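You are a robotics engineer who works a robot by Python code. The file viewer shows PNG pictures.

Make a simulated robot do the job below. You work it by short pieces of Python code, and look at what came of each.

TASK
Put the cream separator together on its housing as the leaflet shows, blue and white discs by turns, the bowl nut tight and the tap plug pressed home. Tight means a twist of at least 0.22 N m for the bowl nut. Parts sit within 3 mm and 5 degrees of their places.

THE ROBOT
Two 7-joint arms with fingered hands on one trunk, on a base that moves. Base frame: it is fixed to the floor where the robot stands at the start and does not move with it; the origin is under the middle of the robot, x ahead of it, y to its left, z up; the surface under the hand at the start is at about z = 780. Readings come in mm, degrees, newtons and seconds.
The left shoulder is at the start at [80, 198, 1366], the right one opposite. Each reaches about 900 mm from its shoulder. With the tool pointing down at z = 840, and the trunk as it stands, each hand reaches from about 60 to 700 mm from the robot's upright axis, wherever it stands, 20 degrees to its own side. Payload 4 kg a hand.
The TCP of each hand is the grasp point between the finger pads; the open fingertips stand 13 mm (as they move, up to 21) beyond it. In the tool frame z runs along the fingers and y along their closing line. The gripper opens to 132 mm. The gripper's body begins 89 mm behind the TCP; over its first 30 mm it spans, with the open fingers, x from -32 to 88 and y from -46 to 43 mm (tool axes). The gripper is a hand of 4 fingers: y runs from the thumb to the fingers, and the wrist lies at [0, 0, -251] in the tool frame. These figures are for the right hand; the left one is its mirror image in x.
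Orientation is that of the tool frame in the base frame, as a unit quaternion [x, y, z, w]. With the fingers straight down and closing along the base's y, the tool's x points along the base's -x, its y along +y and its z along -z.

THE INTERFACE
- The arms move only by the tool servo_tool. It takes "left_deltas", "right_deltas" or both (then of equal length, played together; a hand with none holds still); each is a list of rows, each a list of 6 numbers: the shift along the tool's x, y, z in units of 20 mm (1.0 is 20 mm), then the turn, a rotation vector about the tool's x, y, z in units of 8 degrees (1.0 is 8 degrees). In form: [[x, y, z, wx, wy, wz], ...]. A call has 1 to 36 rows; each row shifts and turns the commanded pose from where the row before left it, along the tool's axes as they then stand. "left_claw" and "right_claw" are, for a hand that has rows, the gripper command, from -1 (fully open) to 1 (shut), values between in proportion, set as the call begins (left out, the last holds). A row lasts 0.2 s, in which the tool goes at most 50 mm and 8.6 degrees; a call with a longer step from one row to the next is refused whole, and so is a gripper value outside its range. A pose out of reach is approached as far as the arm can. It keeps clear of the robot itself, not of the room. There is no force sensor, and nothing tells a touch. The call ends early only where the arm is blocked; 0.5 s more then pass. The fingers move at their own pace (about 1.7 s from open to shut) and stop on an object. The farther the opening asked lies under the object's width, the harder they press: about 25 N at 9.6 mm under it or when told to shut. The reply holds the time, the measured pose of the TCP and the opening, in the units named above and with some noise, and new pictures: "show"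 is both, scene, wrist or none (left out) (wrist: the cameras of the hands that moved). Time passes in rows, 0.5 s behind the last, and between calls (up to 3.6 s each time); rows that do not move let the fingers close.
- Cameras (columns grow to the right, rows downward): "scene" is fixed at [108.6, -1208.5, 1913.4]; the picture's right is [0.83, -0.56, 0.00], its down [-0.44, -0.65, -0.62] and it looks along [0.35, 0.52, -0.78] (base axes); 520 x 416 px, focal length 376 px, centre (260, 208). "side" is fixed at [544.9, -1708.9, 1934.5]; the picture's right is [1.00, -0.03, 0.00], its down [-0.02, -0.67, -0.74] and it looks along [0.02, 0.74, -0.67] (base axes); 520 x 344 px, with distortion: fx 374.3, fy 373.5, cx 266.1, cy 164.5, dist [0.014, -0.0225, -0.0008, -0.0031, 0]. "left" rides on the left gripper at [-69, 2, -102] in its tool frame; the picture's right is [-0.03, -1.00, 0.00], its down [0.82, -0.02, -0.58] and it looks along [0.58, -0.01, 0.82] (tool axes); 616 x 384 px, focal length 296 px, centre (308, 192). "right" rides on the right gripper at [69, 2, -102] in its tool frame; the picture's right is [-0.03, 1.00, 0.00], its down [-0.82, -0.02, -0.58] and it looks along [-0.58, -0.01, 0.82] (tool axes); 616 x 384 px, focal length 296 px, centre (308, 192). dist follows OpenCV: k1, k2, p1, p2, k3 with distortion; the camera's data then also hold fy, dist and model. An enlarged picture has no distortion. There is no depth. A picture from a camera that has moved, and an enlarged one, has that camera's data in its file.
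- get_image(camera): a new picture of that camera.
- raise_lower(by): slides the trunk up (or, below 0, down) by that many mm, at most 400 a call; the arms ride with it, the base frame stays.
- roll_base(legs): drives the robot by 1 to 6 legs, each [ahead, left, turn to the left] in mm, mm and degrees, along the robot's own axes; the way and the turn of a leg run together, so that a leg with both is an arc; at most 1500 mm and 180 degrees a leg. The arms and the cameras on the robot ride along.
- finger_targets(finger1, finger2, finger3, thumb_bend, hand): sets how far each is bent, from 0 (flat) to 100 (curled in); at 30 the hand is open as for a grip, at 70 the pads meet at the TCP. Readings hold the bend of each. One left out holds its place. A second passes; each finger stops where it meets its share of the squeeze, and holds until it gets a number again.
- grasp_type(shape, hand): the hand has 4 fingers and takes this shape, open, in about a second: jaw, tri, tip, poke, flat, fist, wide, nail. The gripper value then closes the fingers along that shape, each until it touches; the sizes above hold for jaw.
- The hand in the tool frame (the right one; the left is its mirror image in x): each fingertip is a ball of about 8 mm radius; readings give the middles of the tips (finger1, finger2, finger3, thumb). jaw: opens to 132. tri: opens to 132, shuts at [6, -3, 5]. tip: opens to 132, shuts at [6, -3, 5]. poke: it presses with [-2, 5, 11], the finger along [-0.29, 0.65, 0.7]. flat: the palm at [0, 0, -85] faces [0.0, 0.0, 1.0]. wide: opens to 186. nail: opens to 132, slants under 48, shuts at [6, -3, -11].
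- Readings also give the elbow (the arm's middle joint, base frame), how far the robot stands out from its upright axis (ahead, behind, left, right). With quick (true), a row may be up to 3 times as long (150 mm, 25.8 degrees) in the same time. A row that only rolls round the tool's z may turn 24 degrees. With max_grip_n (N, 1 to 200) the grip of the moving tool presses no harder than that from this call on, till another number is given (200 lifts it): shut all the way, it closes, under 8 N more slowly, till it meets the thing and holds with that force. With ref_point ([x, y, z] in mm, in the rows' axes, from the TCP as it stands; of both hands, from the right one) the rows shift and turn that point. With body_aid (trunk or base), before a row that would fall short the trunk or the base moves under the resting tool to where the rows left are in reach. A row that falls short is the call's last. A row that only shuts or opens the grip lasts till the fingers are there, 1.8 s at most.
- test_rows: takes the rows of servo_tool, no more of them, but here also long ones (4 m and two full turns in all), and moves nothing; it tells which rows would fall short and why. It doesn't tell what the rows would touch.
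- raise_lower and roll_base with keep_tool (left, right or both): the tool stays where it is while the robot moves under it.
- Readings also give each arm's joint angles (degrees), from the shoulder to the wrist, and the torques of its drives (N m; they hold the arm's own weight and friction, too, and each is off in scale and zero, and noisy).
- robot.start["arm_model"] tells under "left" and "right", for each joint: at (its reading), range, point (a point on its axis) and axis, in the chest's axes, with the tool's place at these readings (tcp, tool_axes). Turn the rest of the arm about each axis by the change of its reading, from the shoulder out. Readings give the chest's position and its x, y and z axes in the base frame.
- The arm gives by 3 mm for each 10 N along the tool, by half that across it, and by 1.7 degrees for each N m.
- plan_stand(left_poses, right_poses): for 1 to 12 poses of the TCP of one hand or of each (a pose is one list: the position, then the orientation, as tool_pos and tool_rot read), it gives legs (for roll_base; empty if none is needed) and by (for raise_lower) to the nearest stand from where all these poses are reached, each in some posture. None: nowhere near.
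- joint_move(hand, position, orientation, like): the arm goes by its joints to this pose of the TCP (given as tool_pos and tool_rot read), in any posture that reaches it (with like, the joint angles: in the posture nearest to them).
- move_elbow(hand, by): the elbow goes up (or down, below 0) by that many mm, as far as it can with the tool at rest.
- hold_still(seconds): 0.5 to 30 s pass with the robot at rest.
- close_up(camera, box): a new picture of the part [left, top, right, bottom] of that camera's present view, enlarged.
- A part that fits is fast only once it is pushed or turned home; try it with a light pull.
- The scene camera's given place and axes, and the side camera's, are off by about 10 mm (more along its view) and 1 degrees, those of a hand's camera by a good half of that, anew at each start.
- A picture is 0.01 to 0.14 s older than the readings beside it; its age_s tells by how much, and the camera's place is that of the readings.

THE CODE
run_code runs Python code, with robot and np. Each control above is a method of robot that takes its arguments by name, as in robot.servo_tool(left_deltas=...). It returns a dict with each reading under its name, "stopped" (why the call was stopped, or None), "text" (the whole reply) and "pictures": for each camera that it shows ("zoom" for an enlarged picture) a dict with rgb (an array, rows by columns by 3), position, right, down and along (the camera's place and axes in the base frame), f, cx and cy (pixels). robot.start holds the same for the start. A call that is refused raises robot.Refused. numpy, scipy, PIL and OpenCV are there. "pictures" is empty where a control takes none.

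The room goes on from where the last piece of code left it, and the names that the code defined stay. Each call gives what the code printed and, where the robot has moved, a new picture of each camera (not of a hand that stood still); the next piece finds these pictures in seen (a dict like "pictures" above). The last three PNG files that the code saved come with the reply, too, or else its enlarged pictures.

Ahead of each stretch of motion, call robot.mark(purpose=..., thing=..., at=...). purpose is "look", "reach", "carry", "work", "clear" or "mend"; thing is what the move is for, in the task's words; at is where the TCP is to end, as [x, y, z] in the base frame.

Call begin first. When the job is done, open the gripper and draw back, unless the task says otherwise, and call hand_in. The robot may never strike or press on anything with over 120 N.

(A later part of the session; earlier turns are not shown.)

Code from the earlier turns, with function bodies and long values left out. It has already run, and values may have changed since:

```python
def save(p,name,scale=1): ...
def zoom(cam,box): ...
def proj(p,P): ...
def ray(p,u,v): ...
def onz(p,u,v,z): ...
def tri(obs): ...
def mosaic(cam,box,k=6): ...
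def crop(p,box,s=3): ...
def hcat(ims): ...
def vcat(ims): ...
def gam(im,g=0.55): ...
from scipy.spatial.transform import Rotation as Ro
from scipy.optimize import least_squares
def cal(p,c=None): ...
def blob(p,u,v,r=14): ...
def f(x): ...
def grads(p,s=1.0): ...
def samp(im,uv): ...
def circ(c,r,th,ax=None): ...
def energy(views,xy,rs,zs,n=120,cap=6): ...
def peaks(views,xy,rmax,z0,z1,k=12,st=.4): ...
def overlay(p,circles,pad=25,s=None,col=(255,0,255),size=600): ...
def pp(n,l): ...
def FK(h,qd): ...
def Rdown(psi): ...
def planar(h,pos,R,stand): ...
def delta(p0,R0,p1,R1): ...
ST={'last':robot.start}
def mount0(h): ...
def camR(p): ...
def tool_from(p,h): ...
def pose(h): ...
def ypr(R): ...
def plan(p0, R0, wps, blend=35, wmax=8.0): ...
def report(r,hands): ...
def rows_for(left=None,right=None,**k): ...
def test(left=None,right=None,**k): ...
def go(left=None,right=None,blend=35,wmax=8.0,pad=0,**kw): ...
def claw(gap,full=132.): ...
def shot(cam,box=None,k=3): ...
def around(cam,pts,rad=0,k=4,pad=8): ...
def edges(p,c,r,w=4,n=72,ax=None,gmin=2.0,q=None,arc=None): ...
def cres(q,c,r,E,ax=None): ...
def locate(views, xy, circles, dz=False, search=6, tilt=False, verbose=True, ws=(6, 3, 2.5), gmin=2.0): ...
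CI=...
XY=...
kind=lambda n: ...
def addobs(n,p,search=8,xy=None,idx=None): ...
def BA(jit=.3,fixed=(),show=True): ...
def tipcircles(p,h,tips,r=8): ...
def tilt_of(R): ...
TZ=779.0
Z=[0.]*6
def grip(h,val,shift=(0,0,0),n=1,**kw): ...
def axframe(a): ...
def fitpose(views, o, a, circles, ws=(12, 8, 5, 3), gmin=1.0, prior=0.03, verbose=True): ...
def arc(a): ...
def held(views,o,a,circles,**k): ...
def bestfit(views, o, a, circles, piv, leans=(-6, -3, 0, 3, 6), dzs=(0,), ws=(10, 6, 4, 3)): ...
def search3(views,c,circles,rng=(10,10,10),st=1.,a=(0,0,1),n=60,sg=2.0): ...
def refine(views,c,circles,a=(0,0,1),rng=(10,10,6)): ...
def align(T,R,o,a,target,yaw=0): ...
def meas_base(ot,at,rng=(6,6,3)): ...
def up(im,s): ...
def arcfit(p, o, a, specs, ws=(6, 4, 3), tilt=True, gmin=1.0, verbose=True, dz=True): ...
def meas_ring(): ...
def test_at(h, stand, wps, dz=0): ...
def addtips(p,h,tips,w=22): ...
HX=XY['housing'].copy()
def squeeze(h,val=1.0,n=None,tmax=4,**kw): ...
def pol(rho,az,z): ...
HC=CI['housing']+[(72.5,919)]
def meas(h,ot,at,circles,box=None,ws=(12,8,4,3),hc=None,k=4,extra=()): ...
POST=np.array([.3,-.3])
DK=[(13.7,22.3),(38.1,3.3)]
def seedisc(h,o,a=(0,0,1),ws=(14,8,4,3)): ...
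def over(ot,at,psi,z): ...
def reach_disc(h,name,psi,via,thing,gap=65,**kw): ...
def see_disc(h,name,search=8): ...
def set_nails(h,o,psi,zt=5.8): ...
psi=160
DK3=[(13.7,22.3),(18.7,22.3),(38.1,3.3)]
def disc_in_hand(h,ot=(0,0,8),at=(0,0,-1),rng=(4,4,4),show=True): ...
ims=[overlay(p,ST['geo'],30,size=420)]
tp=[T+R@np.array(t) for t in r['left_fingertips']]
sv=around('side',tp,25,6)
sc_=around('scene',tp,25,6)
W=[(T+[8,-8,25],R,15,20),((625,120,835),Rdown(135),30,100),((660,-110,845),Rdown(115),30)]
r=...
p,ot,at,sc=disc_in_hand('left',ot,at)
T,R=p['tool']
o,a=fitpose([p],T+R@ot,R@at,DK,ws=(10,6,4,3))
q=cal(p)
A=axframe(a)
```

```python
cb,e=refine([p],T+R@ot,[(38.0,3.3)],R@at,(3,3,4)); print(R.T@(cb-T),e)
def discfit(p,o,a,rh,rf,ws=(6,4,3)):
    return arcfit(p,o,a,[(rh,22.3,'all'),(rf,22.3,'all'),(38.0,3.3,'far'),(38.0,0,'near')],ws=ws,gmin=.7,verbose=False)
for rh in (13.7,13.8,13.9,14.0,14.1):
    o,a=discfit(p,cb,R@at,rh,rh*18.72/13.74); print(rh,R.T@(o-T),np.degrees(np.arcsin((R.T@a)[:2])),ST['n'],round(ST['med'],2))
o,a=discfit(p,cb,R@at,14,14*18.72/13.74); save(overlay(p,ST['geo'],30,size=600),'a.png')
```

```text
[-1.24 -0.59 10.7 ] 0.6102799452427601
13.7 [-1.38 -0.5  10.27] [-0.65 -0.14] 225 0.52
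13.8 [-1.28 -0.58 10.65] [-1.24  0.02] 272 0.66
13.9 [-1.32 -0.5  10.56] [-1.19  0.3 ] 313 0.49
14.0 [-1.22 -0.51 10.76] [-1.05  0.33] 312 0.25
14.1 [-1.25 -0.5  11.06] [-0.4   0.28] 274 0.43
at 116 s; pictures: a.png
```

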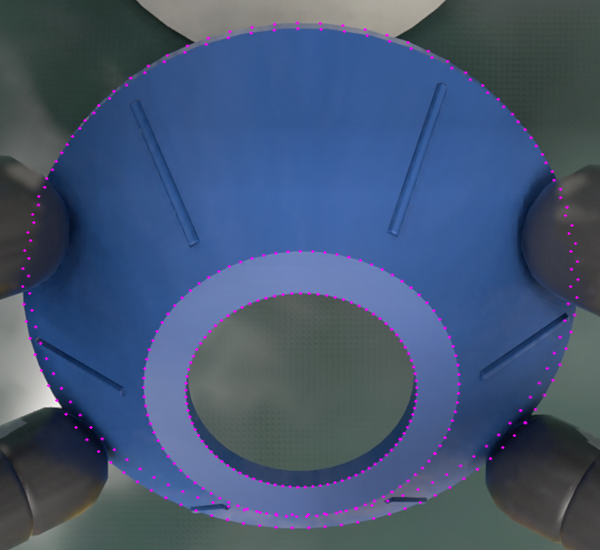

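```python
DSP=[(14.0,22.3,'all'),(19.07,22.3,'all'),(38.0,3.3,'far'),(38.0,0,'near')]
DK=[(14.0,22.3),(38.0,3.3)]
def disc_in_hand(h,ot=(-1,0,10),at=(0,0,-1),rng=(4,4,4),show=True,box=(150,0,470,260)):
    p=shot(h,list(box),4); T,R=p['tool']; a=R@np.array(at,float); o0=T+R@np.array(ot,float)
    ct,e1=refine([p],o0+a*22.3,[(14.0,0),(19.07,0)],a,(rng[0]+1,rng[1]+1,rng[2]))
    cb,e2=refine([p],o0,[(38.0,3.3)],a,rng)
    best=None
    for o1,a0 in ((cb,(ct-cb)/np.linalg.norm(ct-cb)),(cb,a),(ct-22.3*a,a),(o0,a)):
        try: o,a1=arcfit(p,o1,a0,DSP,ws=(8,5,3,3),gmin=.7,verbose=False)
        except Exception: continue
        sc=ST['n']/(1+ST['med'])
        if best is None or sc>best[0]: best=(sc,o,a1,ST['geo'])
    sc,o,a,ST['geo']=best; ot=R.T@(o-T); at=R.T@a
    if show: print('  disc in tool',ot,'lean',np.degrees(np.arcsin(at[:2])),'score',round(sc))
    return p,ot,at,sc
def see_axis(p,ot,at,href=22.3):
    T,R=p['tool']; g=ST['geo']; x=locate(p,HX,HC,dz=True,search=6); ST['geo']=g+ST['geo']
    o=T+R@ot; a=R@at; c=o+a*href; print('  hole - post',c[:2]-x[:2]-POST,'bottom z',round(o[2]-x[2],1),'lean',np.degrees(np.arcsin(a[:2]))); return o,a,x
ot=R.T@(o-T); at=R.T@a
top,Rh=over(ot,at,90,1039)
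W=[(T+[-5,-45,95],Rdown(110),25,60),(top+[45,90,2],Rdown(95),30,60),(top,Rh,18)]
if test(left=W): r=go(left=W,wmax=5)
print(r['left_fingertips'])
p,ot,at,sc=disc_in_hand('left',ot,at); o,a,x=see_axis(p,ot,at)
save(overlay(p,ST['geo']+[(x[0]+POST[0],x[1]+POST[1],1029.8+x[2],6.3)],30,size=600),'a.png')
```

```text
19 rows: every row is in reach
left t 120.7 pos [ 495.63 -440.9  1052.36] yaw/tx/ty [89.85, -0.39, 0.95] read [495.2, -440.2, 1050.8] gap 56.4 q [-69, 46, 17, 40, 132, 132, 20] cz 1425.3
[[-17.6, 35.6, -4.9], [18.2, 35.8, -5.0], [18.3, -35.4, -5.2], [-18.8, -36.8, -3.3]]
  disc in tool [4.17 1.69 8.69] lean [-1.8   1.48] score 33
  fit [497.7, -440.83, 0.65, 0.0, -0.0] n 117 med px 0.2
  hole - post [-4.56 -3.46] bottom z 1043.0 lean [-1.09  0.85]
at 121 s; pictures: scene, left, side, a.png
```

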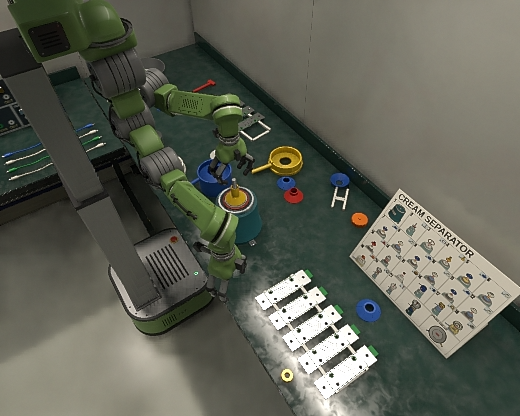

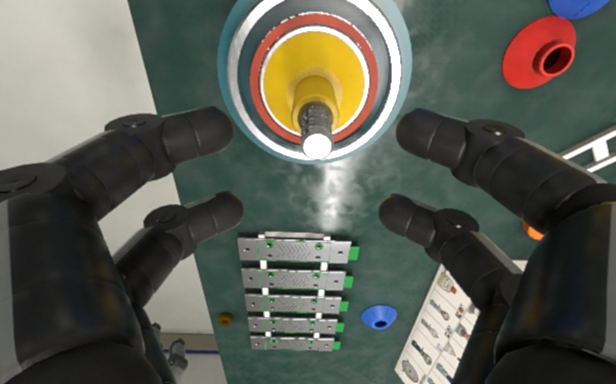

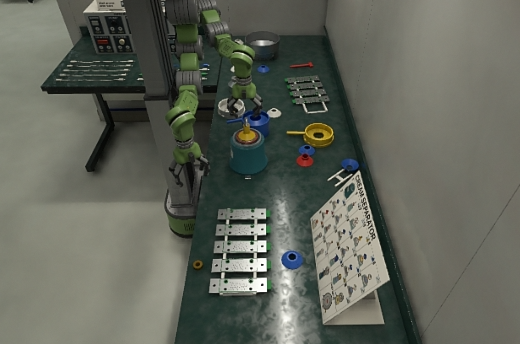

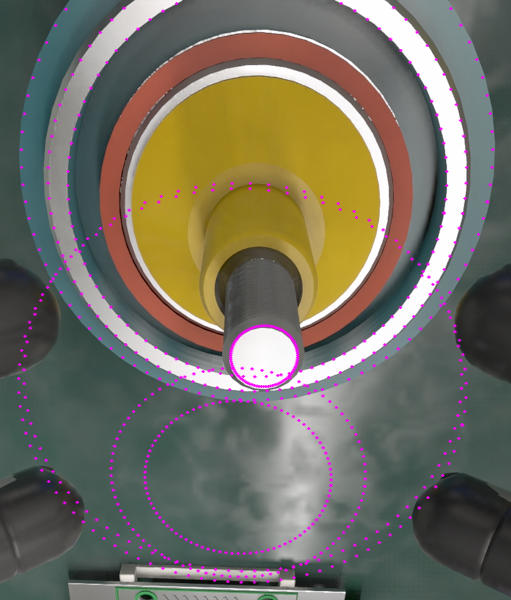

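```python
T,R=pose('left'); tp=[T+R@np.array(t) for t in r['left_fingertips']]
sv=around('side',tp,30,6); sc_=around('scene',tp,30,6)
pz=shot('left',[150,90,260,250],6); pz2=shot('left',[365,90,475,250],6)
save(gam(hcat([up(sv['rgb'],4),up(sc_['rgb'],4)]),.55),'a.png',.9); save(gam(hcat([pz['rgb'],pz2['rgb']]),.5),'b.png',.8)
s2=shot('scene',[265,140,375,235],6); s1=shot('side',[280,115,370,200],6)
c=onz(cal(s2),(286-265)*6,(183-140)*6,788); c,e=refine([s1,s2],[c[0],c[1],779],DK,rng=(10,10,2)); print(c,e); XY['b_b']=c[:2]
for n in ('red','yel','float'): print(n,XY[n],locate([s1,s2],XY[n],CI[n],search=10,verbose=False)[:2])
c3,e=refine([s1,s2],[958,-490,779],[(14,4),(19,4),(38,22.3)],rng=(12,12,2)); print('inverted',c3,e); XY['b3']=c3[:2]
save(s2,'c.png')
```

```text
[ 775.23 -368.56  778.6 ] 3.523885871334434
red [ 756.22 -438.78] [ 756.91 -442.87]
yel [ 842.76 -272.45] [ 842.84 -272.37]
float [ 879.31 -689.26] [ 879.27 -689.24]
inverted [ 953.8 -495.4  780. ] 5.011962763821711
at 121 s; pictures: b.png, c.png
```

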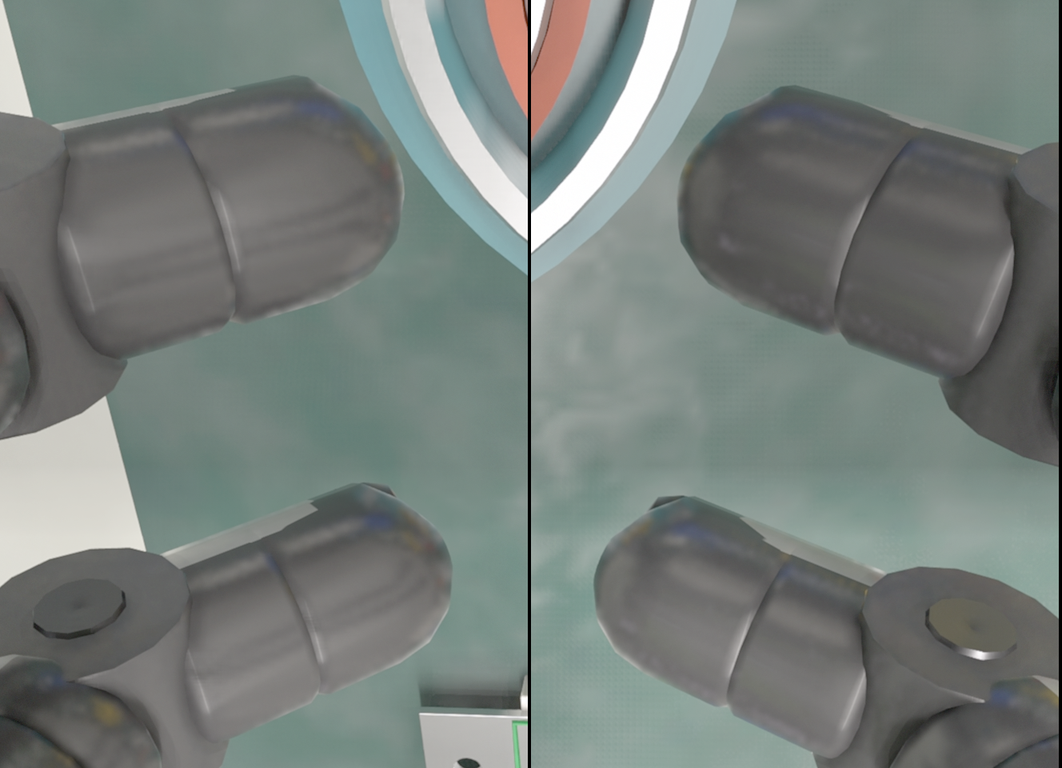

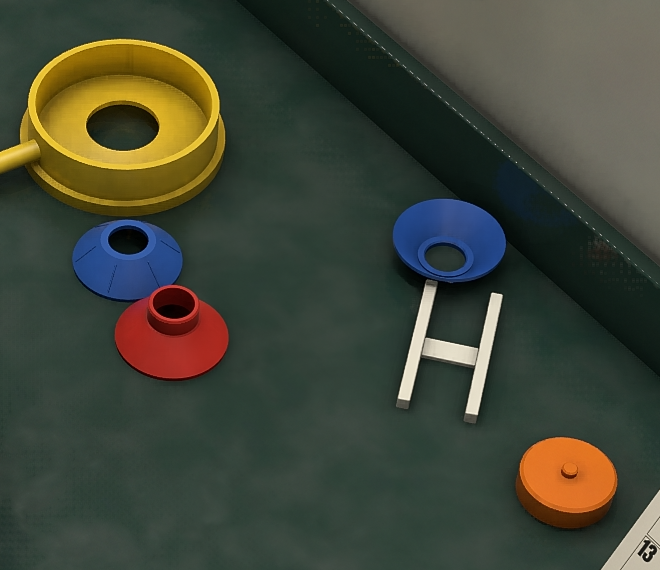

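```python
save(gam(hcat([up(sv['rgb'],5),up(sc_['rgb'],4)]),.55),'f1.png',.9)
q=cal(pz); Tt,Rt=pz['tool']
def on_x(p,u,v,xt):
    q=cal(p); T,R=p['tool']; o=R.T@(q['position']-T); d=R.T@ray(q,u,v); return o+d*(xt-o[0])/d[0]
for xt in (12,13,14): print(on_x(pz,395/.8,492/.8,xt),on_x(pz2,(652/.8-664),507/.8,xt))
print('DIP',on_x(pz,80/.8,604/.8,7.5),on_x(pz2,971/.8-664,624/.8,7.5))
```

```text
[12.   33.64  0.44] [ 12.  -33.1  -0.1]
[13.   34.05  1.8 ] [ 13.   -33.58   1.25]
[14.   34.46  3.16] [ 14.   -34.07   2.6 ]
DIP [  7.5   52.08 -20.28] [  7.5  -51.71 -20.33]
at 121 s; pictures: none, as the robot has not moved
```

View /workdir/runs/start0/f1.png

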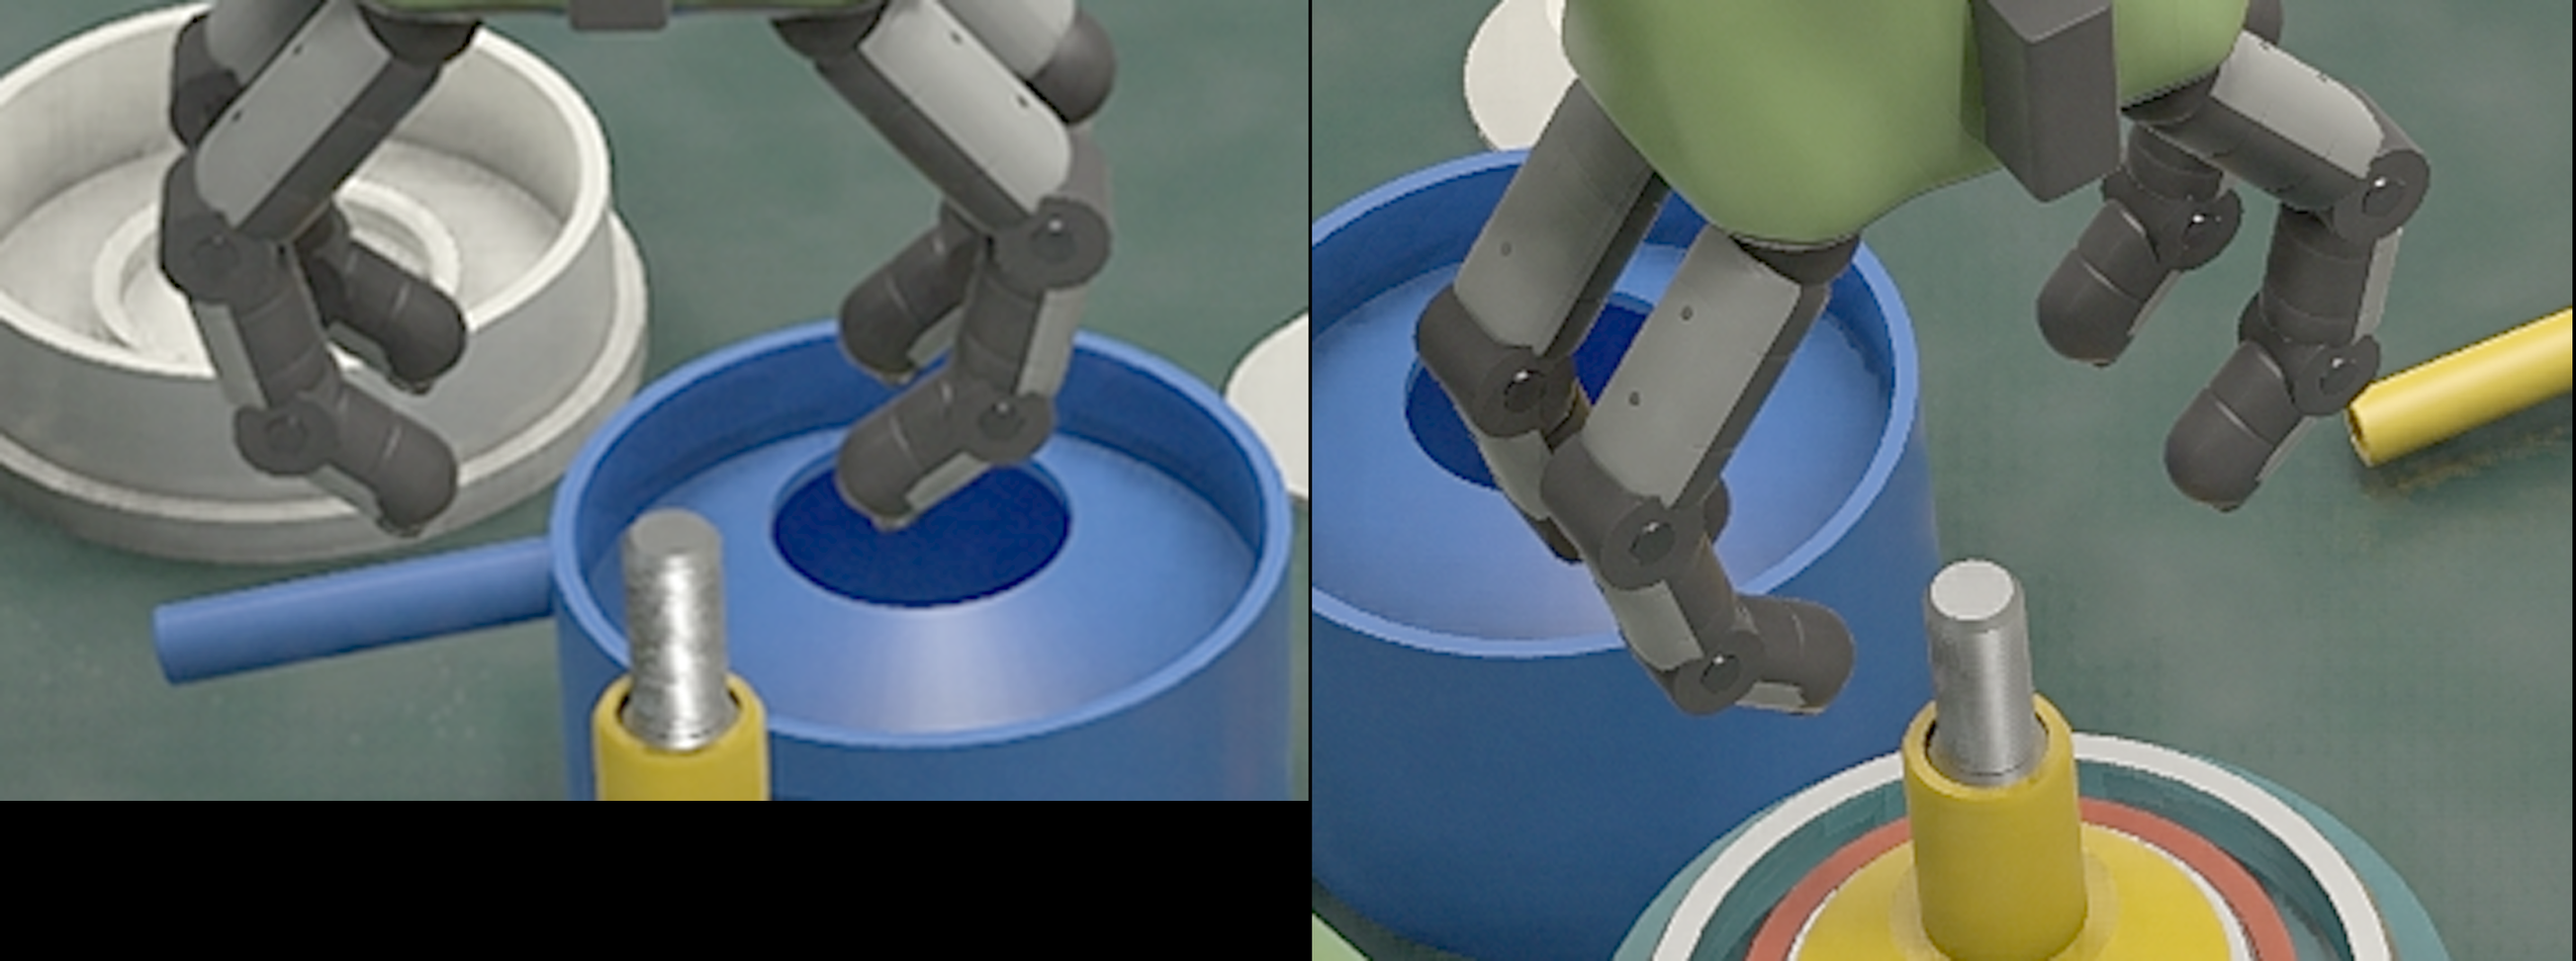

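```python
XY['red']=np.array([756.9,-442.9])
CI['disc']=[[14.0,801.3],[38.0,782.3]]
def see_disc(h,name,search=8,z=None):
    p=shot(h,[170,0,450,230],4); T,R=p['tool']; z=TZ if z is None else z
    c,e=refine([p],[*XY[name],z],[(14,22.3),(19.07,22.3),(38,3.3)],rng=(search,search,3))
    o,a=arcfit(p,c,[0,0,1],DSP,ws=(4,3,3),gmin=.7,verbose=False); print('disc',o,'lean',np.degrees(np.arcsin(a[:2])),'in tool',R.T@(o-T),'n',ST['n'],round(ST['med'],2))
    save(overlay(p,ST['geo'],30,size=300),'d.png'); ST['a']=a; return o
T,R=pose('left'); psi=165
HD=np.array([*XY['hood'],849.1])
via=[(pol(470,-35,1030),Rdown(108),45,100),(pol(420,15,900),Rdown(145),45,80)]
G=np.array([*XY['b_a'],TZ+6])
test(left=via+[(G+[0,0,38],Rdown(psi),30),(G,Rdown(psi),30),(G+[0,0,20],Rdown(psi),30),(HD+[55,75,32],Rdown(160),30),(HD+[0,0,32],Rdown(160),30),(HD+[0,0,3],Rdown(160),30),(HD+[0,0,45],Rdown(160),30),(pol(370,10,930),Rdown(135),40)])
o=reach_disc('left','b_a',psi,via,'first blue disc')
```

```text
44 rows: left hand would fall short: row 30, 31 (row 30: the arm would meet the robot's body; short by 33.0 mm and 0.0 degrees; another posture of the arm reaches the last pose; with body_aid the robot looks for a place from which the rows are in reach)
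29 rows: every row is in reach
left t 126.9 pos [591.62 423.14 822.09] yaw/tx/ty [164.99, 0.03, 0.16] read [591.4, 424.2, 823.4] gap 64.7 q [45, 10, 18, 59, 147, 104, -3] cz 1426.5
[[-18.1, 39.5, 0.1], [18.2, 40.5, -0.1], [18.4, -40.9, -0.1], [-18.4, -41.7, 0.5]]
disc [589.62 426.43 778.87] lean [0.04 0.04] in tool [-2.77 -2.53 43.22] n 318 0.46
at 127 s; pictures: scene, left, side, d.png
```

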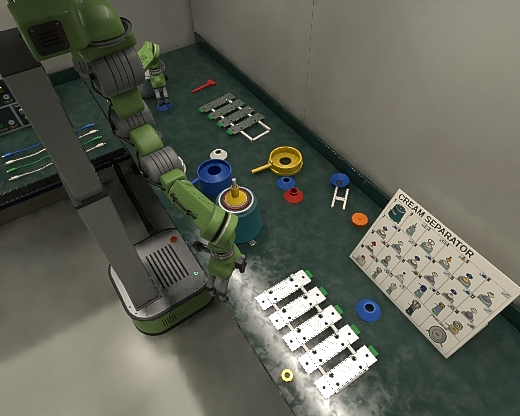

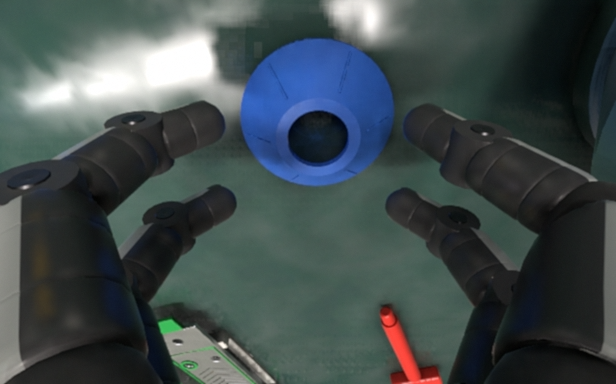

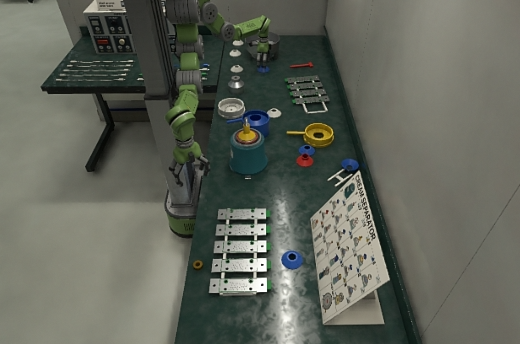

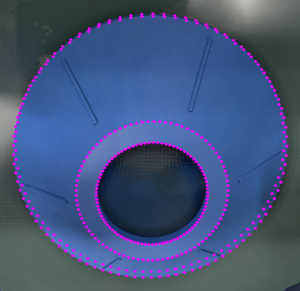

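```python
pre=[(G,Rdown(psi),40),(G+[0,0,20],Rdown(psi),40)]
for psih in (160,120):
  for z in (876,890):
    print(psih,z,end=' '); test(left=pre+[(np.r_[HD[:2]+[55,75],z],Rdown(psih),40),(np.r_[HD[:2],z],Rdown(psih),40)],blend=0)
print('exit',end=' '); test(left=pre+[(np.r_[HD[:2]+[55,75],876],Rdown(160),40),(np.r_[HD[:2],876],Rdown(160),40),(HD+[0,0,3],Rdown(160),30),(HD+[0,0,26],Rdown(160),30),(HD+[70,0,30],Rdown(150),30),(pol(370,10,930),Rdown(135),40)],blend=0)
```

```text
160 876 11 rows: left hand would fall short: row 10, 11 (row 10: the arm would meet the robot's body; short by 19.0 mm and 0.0 degrees; no clear posture reaches the last pose from here; it does with the base 71.0 mm ahead and 71.0 to the left; it does with the tool turned by [-14.0, 5.0, 0.0] degrees about the base axes; with body_aid the robot looks for a place from which the rows are in reach)
160 890 11 rows: left hand would fall short: row 10, 11 (row 10: the arm would meet the robot's body; short by 18.0 mm and 0.0 degrees; no clear posture reaches the last pose from here; it does with the base 0.0 mm ahead and 100.0 to the left; it does with the tool turned by [-14.0, 5.0, 0.0] degrees about the base axes; with body_aid the robot looks for a place from which the rows are in reach)
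120 876 11 rows: left hand would fall short: row 10 (row 10: the arm would meet the robot's body; short by 34.0 mm and 0.0 degrees; no clear posture reaches the last pose from here; it does with the base 71.0 mm ahead and 71.0 to the left; it does with the tool turned by [-14.0, 4.0, 0.0] degrees about the base axes; with body_aid the robot looks for a place from which the rows are in reach)
120 890 11 rows: left hand would fall short: row 10, 11 (row 10: the arm would meet the robot's body; short by 11.0 mm and 0.0 degrees; no clear posture reaches the last pose from here; it does with the base 71.0 mm ahead and 71.0 to the left; it does with the tool turned by [-14.0, 4.0, 0.0] degrees about the base axes; with body_aid the robot looks for a place from which the rows are in reach)
exit 19 rows: left hand would fall short: row 10 (row 10: the arm would meet the robot's body; short by 31.0 mm and 0.0 degrees; another posture of the arm reaches the last pose; with body_aid the robot looks for a place from which the rows are in reach)
at 127 s; pictures: scene, side
```

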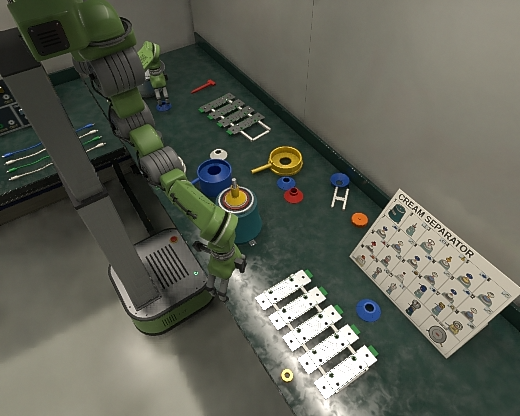

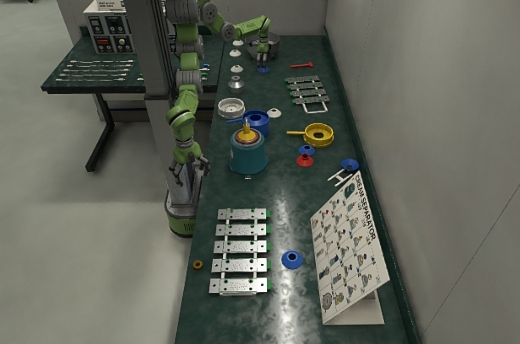

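```python
for st in ((160,-110),(145,-115),(130,-125)):
    sh=np.array(st)+[79,198]
    def pl(rho,az,z): return (sh[0]+rho*np.cos(np.radians(az)),sh[1]+rho*np.sin(np.radians(az)),z)
    print('housing',np.hypot(*(HX-sh)).round(),'b_a',np.hypot(*(XY['b_a']-sh)).round(),'hood',np.hypot(*(XY['hood']-sh)).round(),end=' ')
    test_at('left',st,[(G+[0,0,30],Rdown(165)),(G,Rdown(165)),((500,290,860),Rdown(160)),((*HD[:2],884),Rdown(160)),((*HD[:2],850),Rdown(160)),((*HD[:2],890),Rdown(160)),(pl(370,10,930),Rdown(135)),(pl(470,-30,1030),Rdown(100)),((*HX,1055),Rdown(90)),((*HX,948),Rdown(90))])
```

```text
housing 588.0 b_a 488.0 hood 213.0 (160, -110) every row is in reach
housing 591.0 b_a 502.0 hood 228.0 (145, -115) every row is in reach
housing 589.0 b_a 520.0 hood 246.0 (130, -125) every row is in reach
at 127 s; pictures: scene, side
```

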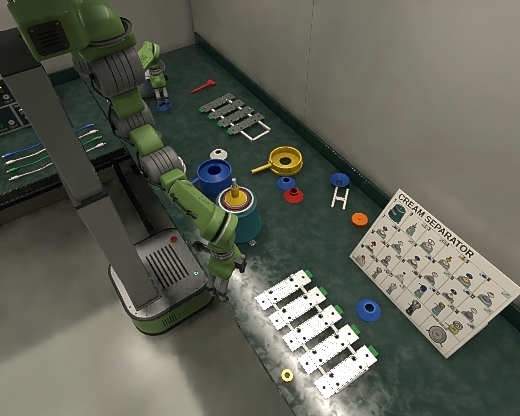

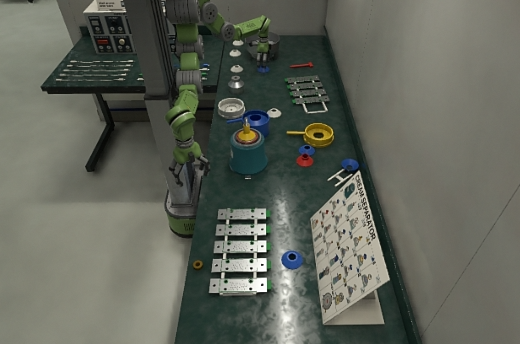

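```python
r=robot.roll_base(legs=[[-50,-25,0]],keep_tool='left'); report(r,['left']); print(r['robot x, y, heading'])
SH=np.array(r['robot x, y, heading'][:2])+[79,198]
r=robot.hold_still(seconds=.5)
o=see_disc('left','b_a')
r=set_nails('left',o,psi)
r=squeeze('left',claw(57),max_grip_n=6)
p,ot,at,sc=disc_in_hand('left',(0,0,9))
save(overlay(p,ST['geo'],30,size=300),'a.png')
T,R=pose('left'); tgt=np.r_[HD[:2],868+11.]
W=[(T+[0,0,12],R,8,8),((520,310,835),Rdown(162),25,60),(tgt+[42,56,0],Rdown(160),25,40),(tgt,Rdown(160),18)]
test(left=W)
```

```text
left t 128.9 pos [593.83 424.01 822.57] yaw/tx/ty [165.04, 0.03, 0.22] read [591.3, 423.7, 821.2] gap 64.7 q [43, 25, 11, 45, 151, 96, 3] cz 1425.9
[149.8, -110.1, 0.2]
disc [589.74 426.99 780.03] lean [0.02 0.03] in tool [-3.12 -2.4  43.11] n 317 0.48
left t 131.1 pos [591.03 428.89 790.3 ] yaw/tx/ty [164.85, 0.12, 0.11] read [590.2, 427.9, 789.5] gap 64.6 q [43, 33, 3, 36, 156, 85, 7] cz 1426.3
  t 131.8 gap 61.7 [[-18.3, 36.8, -1.5], [18.8, 35.8, -1.9], [17.3, -36.0, -1.2], [-17.8, -35.8, -1.4]]
left t 131.8 pos [591.13 427.55 787.56] yaw/tx/ty [164.9, 0.11, 0.22] read [590.8, 428.0, 788.1] gap 61.7 q [43, 33, 3, 36, 156, 84, 7] cz 1426.9
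  disc in tool [-0.53  0.07  8.92] lean [ 0.14 -0.23] score 239
16 rows: every row is in reach
at 132 s; pictures: scene, right, left, side, d.png, a.png
```

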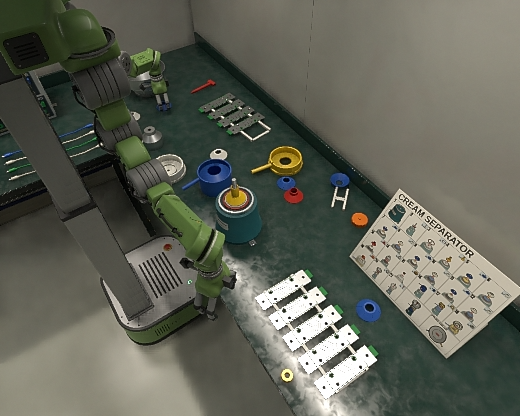

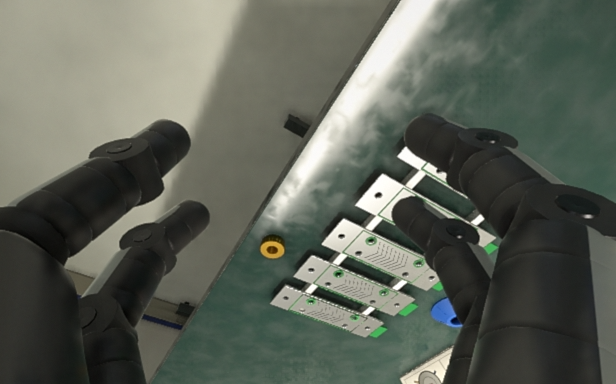

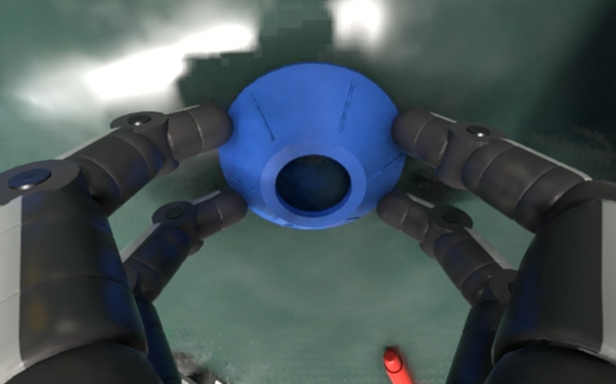

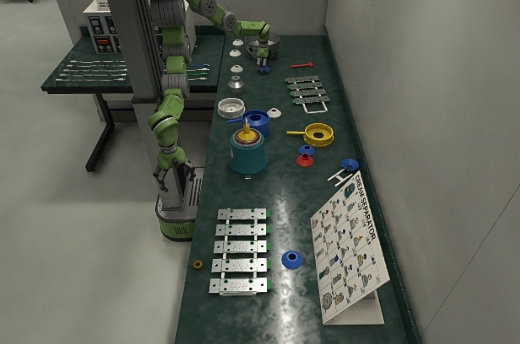

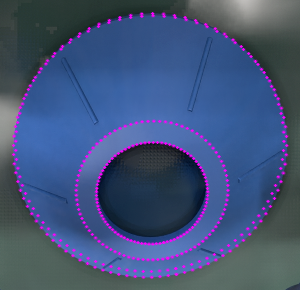

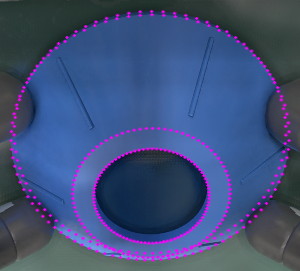

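```python
def to_support(h,S,ztop,psi,via,thing,pre=3.0,zt=10.8,app=(42,56)):
    # S: where the disc's bottom rests; ztop: the support's top
    T,R=pose(h); c=np.r_[S[:2],0]-np.r_[(Rdown(psi)@[ot[0],ot[1],0])[:2],0]
    hi=c+[0,0,ztop+6+zt+pre]; lo=c+[0,0,S[2]+1+zt+pre]
    W=[(T+[0,0,12+pre],R,8,8)]+via+[(hi+[*app,0],Rdown(psi),25,40),(hi,Rdown(psi),18,5),(lo,Rdown(psi),7)]
    if not test(**{h:W}): return None
    robot.mark(purpose='carry',thing=thing,at=[float(v) for v in lo])
    r=go(**{h:W},wmax=5); print(r[h+'_fingertips']); return r
r=to_support('left',HD,863.4,160,[((520,310,835),Rdown(162),25,60)],'first blue disc')
p,ot,at,sc=disc_in_hand('left',(0,0,11)); T,R=p['tool']; g=ST['geo']; print(T+R@ot)
sv=around('side',[HD],50,6)
save(hcat([overlay(p,g,60,size=500),gam(up(sv['rgb'],3),.7)]),'a.png')
```

```text
19 rows: every row is in reach
left t 136.6 pos [426.76 185.77 863.66] yaw/tx/ty [160.21, -0.14, -0.31] read [425.9, 185.7, 863.4] gap 61.3 q [27, -37, 30, 102, 140, 118, 3] cz 1426.9
[[-17.9, 37.1, -1.2], [17.3, 33.2, -0.8], [17.3, -36.0, -1.2], [-17.8, -35.0, -0.8]]
  disc in tool [-1.23 -0.29 10.3 ] lean [ 0.33 -1.  ] score 232
[425.67 186.4  853.36]
at 137 s; pictures: scene, left, side, a.png
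```

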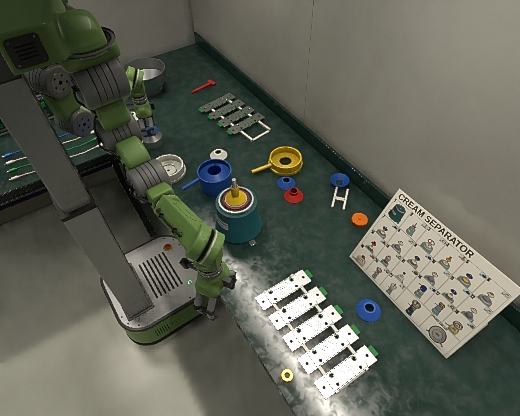

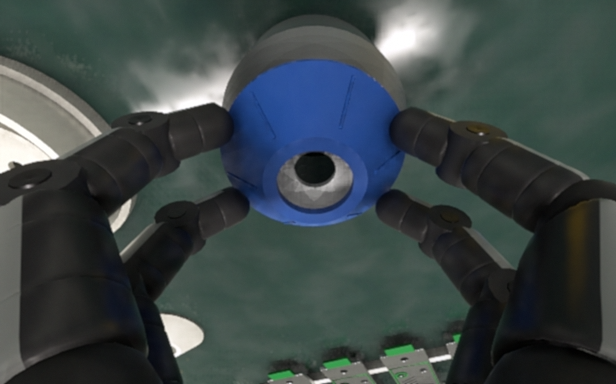

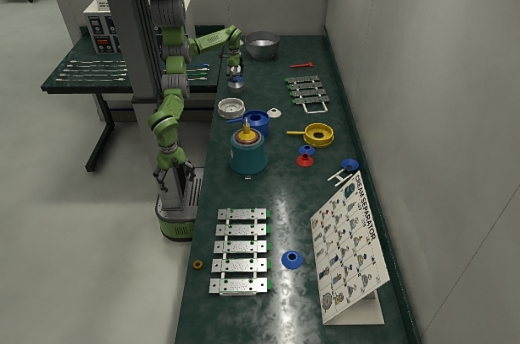

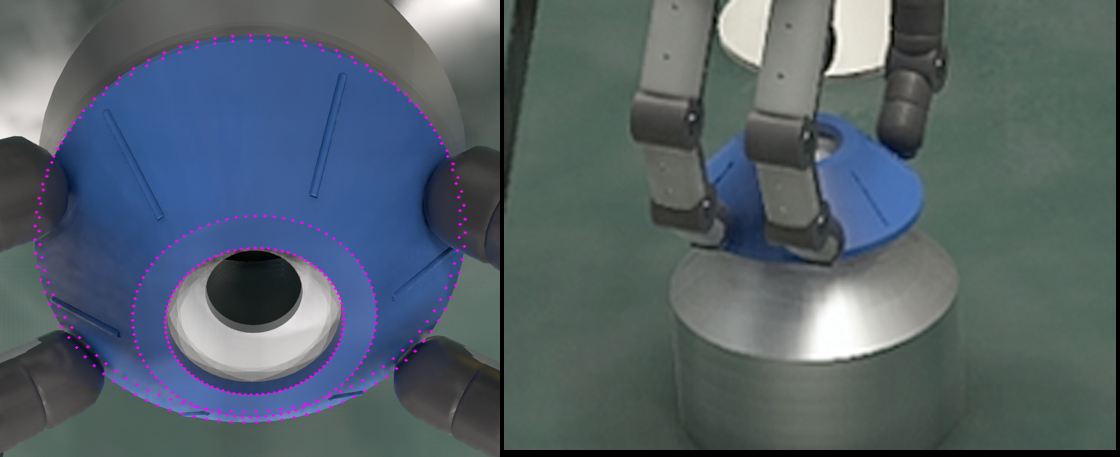

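```python
def see_hood(p,o):
    c,e=refine([p],[o[0],o[1],863.3],[(8.0,0)],rng=(4,4,0))
    c,_=arcfit(p,c,[0,0,1],[(8.0,0,'all'),(45.8,-38.3,'near')],ws=(6,4,3),tilt=False,gmin=.7,verbose=False); print('  hood top',c,'disc - hood',o-c,ST['n'],round(ST['med'],2)); return c
o=T+R@ot; c=see_hood(p,o); save(overlay(p,ST['geo'],30,size=400),'a.png')
d=np.r_[(c-o)[:2],-3.0]
r=robot.servo_tool(left_deltas=[[float(v) for v in np.r_[R.T@d/20,0,0,0]]]); 
p,ot,at,sc=disc_in_hand('left',ot,at); T,R=p['tool']; see_hood(p,T+R@ot)
r=squeeze('left',claw(80))
p,ot,at,sc=disc_in_hand('left',ot,at); T,R=p['tool']; g=ST['geo']; see_hood(p,T+R@ot)
save(overlay(p,g+ST['geo'],30,size=400),'b.png')
```

```text
hood top [427.01 186.54 861.99] disc - hood [-1.34 -0.13 -8.63] 139 0.81
  disc in tool [-1.24 -0.29 10.31] lean [ 0.34 -1.  ] score 237
  hood top [427.23 187.56 862.11] disc - hood [  0.71  -0.8  -12.04] 108 0.72
  t 138.6 gap 80.2 [[-18.6, 47.2, 6.2], [17.4, 47.4, 5.9], [17.9, -46.5, 5.7], [-17.6, -48.5, 6.4]]
left t 138.6 pos [429.09 186.54 860.4 ] yaw/tx/ty [160.16, -0.22, -0.41] read [428.5, 185.8, 859.3] gap 80.2 q [27, -36, 30, 102, 141, 118, 4] cz 1426.9
  disc in tool [-1.84 -1.44 11.2 ] lean [-2.58 -5.88] score 254
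  hood top [427.21 187.54 862.27] disc - hood [  0.59   0.9  -13.08] 113 0.66
at 139 s; pictures: scene, left, side, a.png, b.png
```

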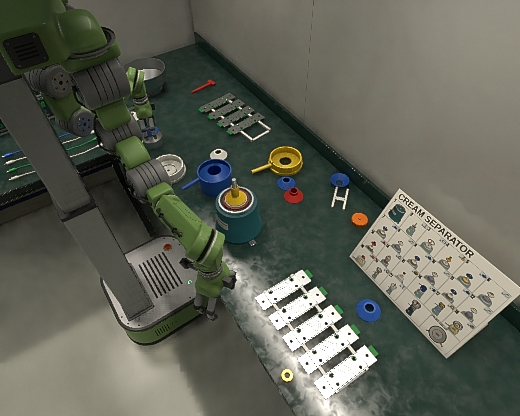

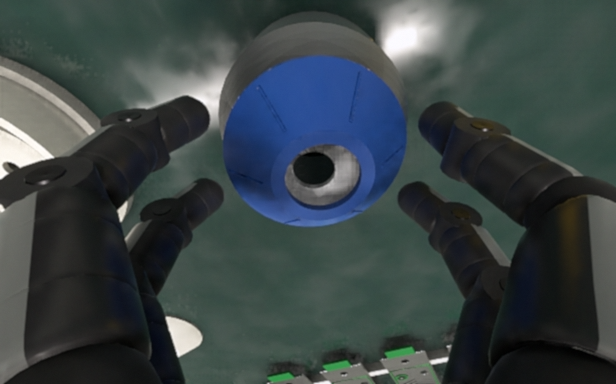

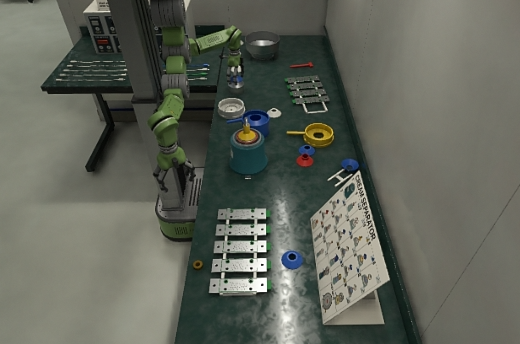

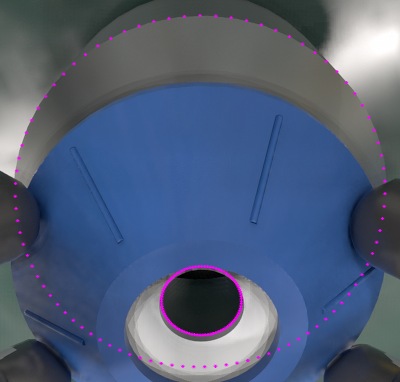

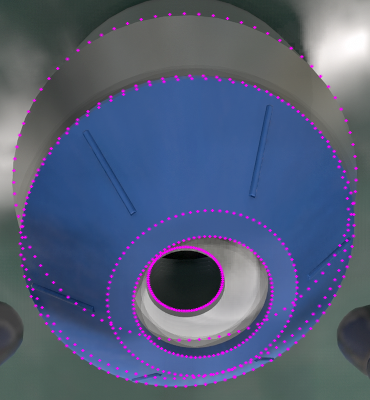

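```python
def match(T,R,ot,at,want):
    # tool pose that has the part at 'want' in the tool frame with its axis along -z
    a=-np.array(at)/np.linalg.norm(at); v=np.cross([0,0,1],a); n=np.linalg.norm(v)
    Q=Ro.from_rotvec(v/n*np.arctan2(n,a[2])).as_matrix() if n>1e-9 else np.eye(3)
    R2=R@Q; return T+R@ot-R2@np.array(want,float),R2
T2,R2=match(T,R,ot,at,(-.3,0,2.3)); W=[(T2,R2,5)]
if test(left=W,wmax=4):
    robot.mark(purpose='reach',thing='first blue disc',at=[float(v) for v in T2])
    r=go(left=W,wmax=4)
    p,ot,at,sc=disc_in_hand('left',(0,0,2.3))
    r=squeeze('left',claw(63),max_grip_n=6)
    r=robot.hold_still(seconds=.5); print(r['left_finger_gap'],r['left_fingertips'])
    p,ot,at,sc=disc_in_hand('left',ot,at); sv=around('side',[HD],50,6)
    save(hcat([overlay(p,ST['geo']+tipcircles(p,'left',r['left_fingertips']),30,size=500),gam(up(sv['rgb'],3),.7)]),'a.png')
```

```text
4 rows: every row is in reach
left t 139.9 pos [428.05 187.78 849.93] yaw/tx/ty [160.24, 0.22, -6.64] read [427.4, 187.7, 850.9] gap 80.3 q [34, -34, 30, 98, 145, 120, -4] cz 1426.9
  disc in tool [-0.17  0.22  1.2 ] lean [-0.04 -0.06] score 243
  t 141.3 gap 66.6 [[-17.6, 30.8, 1.3], [17.6, 30.6, 2.1], [18.2, -31.0, -0.3], [-18.4, -34.0, 2.1]]
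left t 141.3 pos [427.71 187.99 850.17] yaw/tx/ty [160.26, 0.19, -6.59] read [427.1, 187.9, 851.1] gap 66.6 q [34, -34, 30, 98, 145, 120, -4] cz 1426.9
65.6 [[-17.9, 31.1, 1.0], [18.2, 31.3, 1.4], [18.4, -29.7, -0.8], [-17.6, -34.1, 0.7]]
  disc in tool [-4.66 -0.63  1.72] lean [-1.14 -0.88] score 41
at 142 s; pictures: scene, left, side, a.png
```

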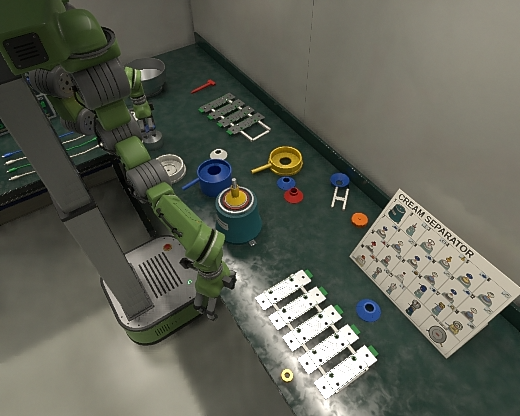

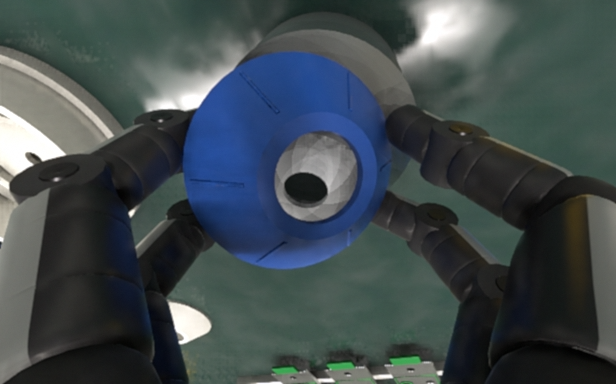

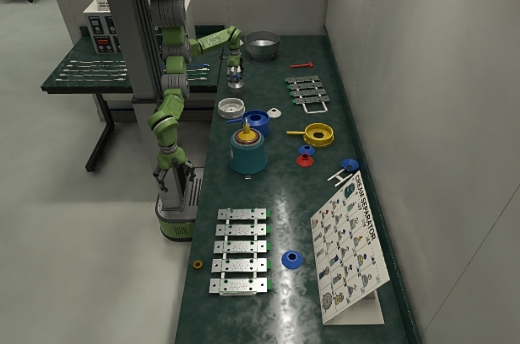

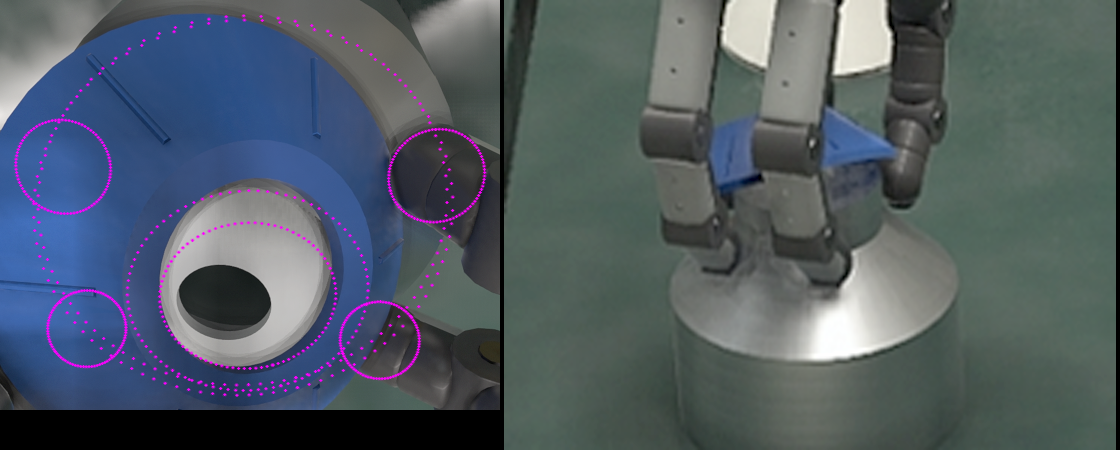

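```python
p=shot('left',[130,0,470,300],3); T,R=p['tool']; best=None
for ly in (-15,-22,-30,-37):
    for lx in (-8,0,8):
        a=R@(np.array([np.sin(np.radians(lx)),np.sin(np.radians(ly)),-1])); a/=np.linalg.norm(a)
        c,e=search3([p],T+R@np.array([0,4,-14]),[(14,22.3),(19.07,22.3),(38,3.3)],(6,9,9),1.5,a)
        if best is None or e>best[0]: best=(e,c,a)
o,a=arcfit(p,best[1],best[2],DSP,ws=(14,8,5,3),gmin=.7); print('in tool',R.T@(o-T),np.degrees(np.arcsin((R.T@a)[:2])))
sc_=around('scene',[HD],50,6)
save(hcat([overlay(p,ST['geo'],40,size=600),gam(up(sc_['rgb'],3),.7)]),'a.png')
A=axframe(a); E=circ([*XY['hood'],862.5],23.7,np.linspace(0,6.28,37)); L=(E-o)@A; print('neck edge clearance under the cone',np.round((38-np.hypot(L[:,0],L[:,1])-L[:,2]),1)[::3])
```

```text
origin [419.84 183.56 855.81] lean [-0.24 28.57] n 130 med 0.75
in tool [-5.6   7.29 -5.24] [ -7.38 -20.59]
neck edge clearance under the cone [-0.7 -5.  -5.6 -2.7  2.5  8.5 14.4 19.4 21.5 19.5 13.7  6.2 -0.6]
at 142 s; pictures: a.png
```

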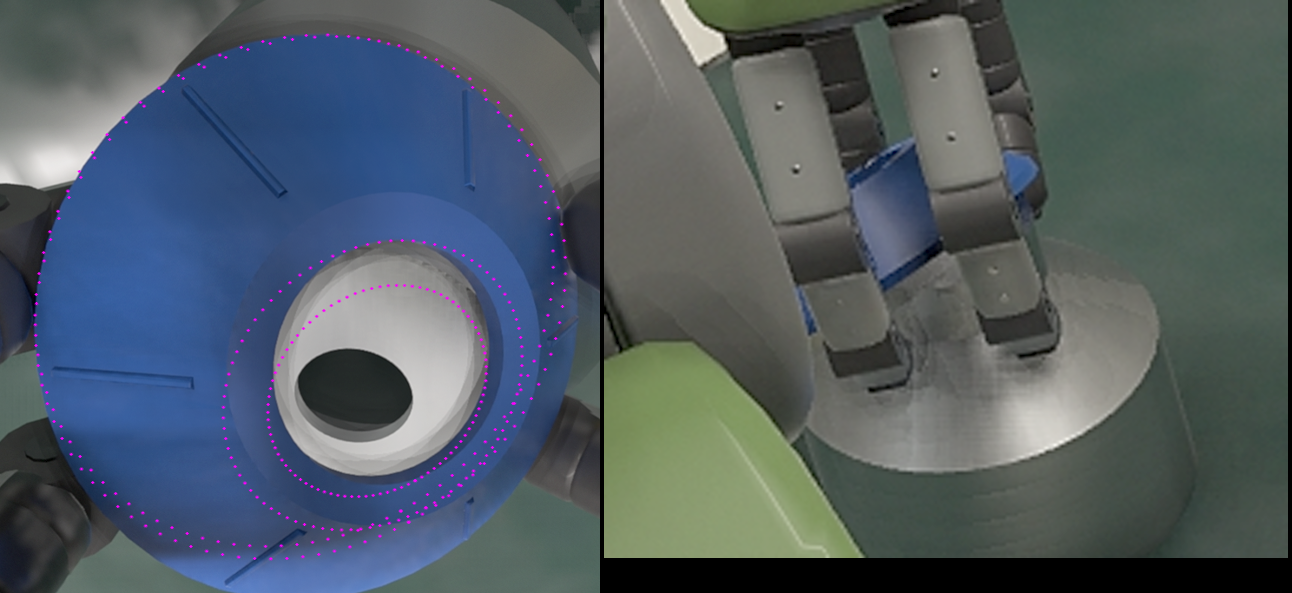

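```python
q=cal(p); s_=3.
def px(l): return np.array([[(u-130)*3,v*3] for u,v in l],float)
rim=px([(184,165),(195,112),(230,70),(283,52),(340,65),(375,100),(392,160),(383,200),(350,246),(283,269),(240,260),(200,222)])
hole=px([(275,178),(285,148),(320,131),(350,146),(357,175),(345,207),(314,222),(285,210)])
def f(v):
    a=np.array([v[3],v[4],1]); a/=np.linalg.norm(a); A=axframe(a)
    return np.r_[cres(q,v[:3]+a*3.3,38,rim,A),cres(q,v[:3]+a*22.3,14,hole,A)]
s=least_squares(f,[*o,0,.5]); a=np.r_[s.x[3:],1]; a/=np.linalg.norm(a)
o,a=arcfit(p,s.x[:3],a,DSP,ws=(8,5,3),gmin=.7); print('in tool',R.T@(o-T),np.degrees(np.arcsin((R.T@a)[:2])))
save(overlay(p,ST['geo'],40,size=500),'a.png')
A=axframe(a); L=(E-o)@A; print('neck edge clearance under the cone',np.round((38-np.hypot(L[:,0],L[:,1])-L[:,2]),1)[::3])
```

```text
origin [419.64 185.47 859.04] lean [-12.92  32.7 ] n 290 med 0.3
in tool [-6.3   5.93 -8.66] [-21. -20.]
neck edge clearance under the cone [ 9.9  3.1 -0.1  1.3  6.1 11.6 16.2 21.2 25.9 27.8 25.  18.2 10. ]
at 142 s; pictures: a.png
```

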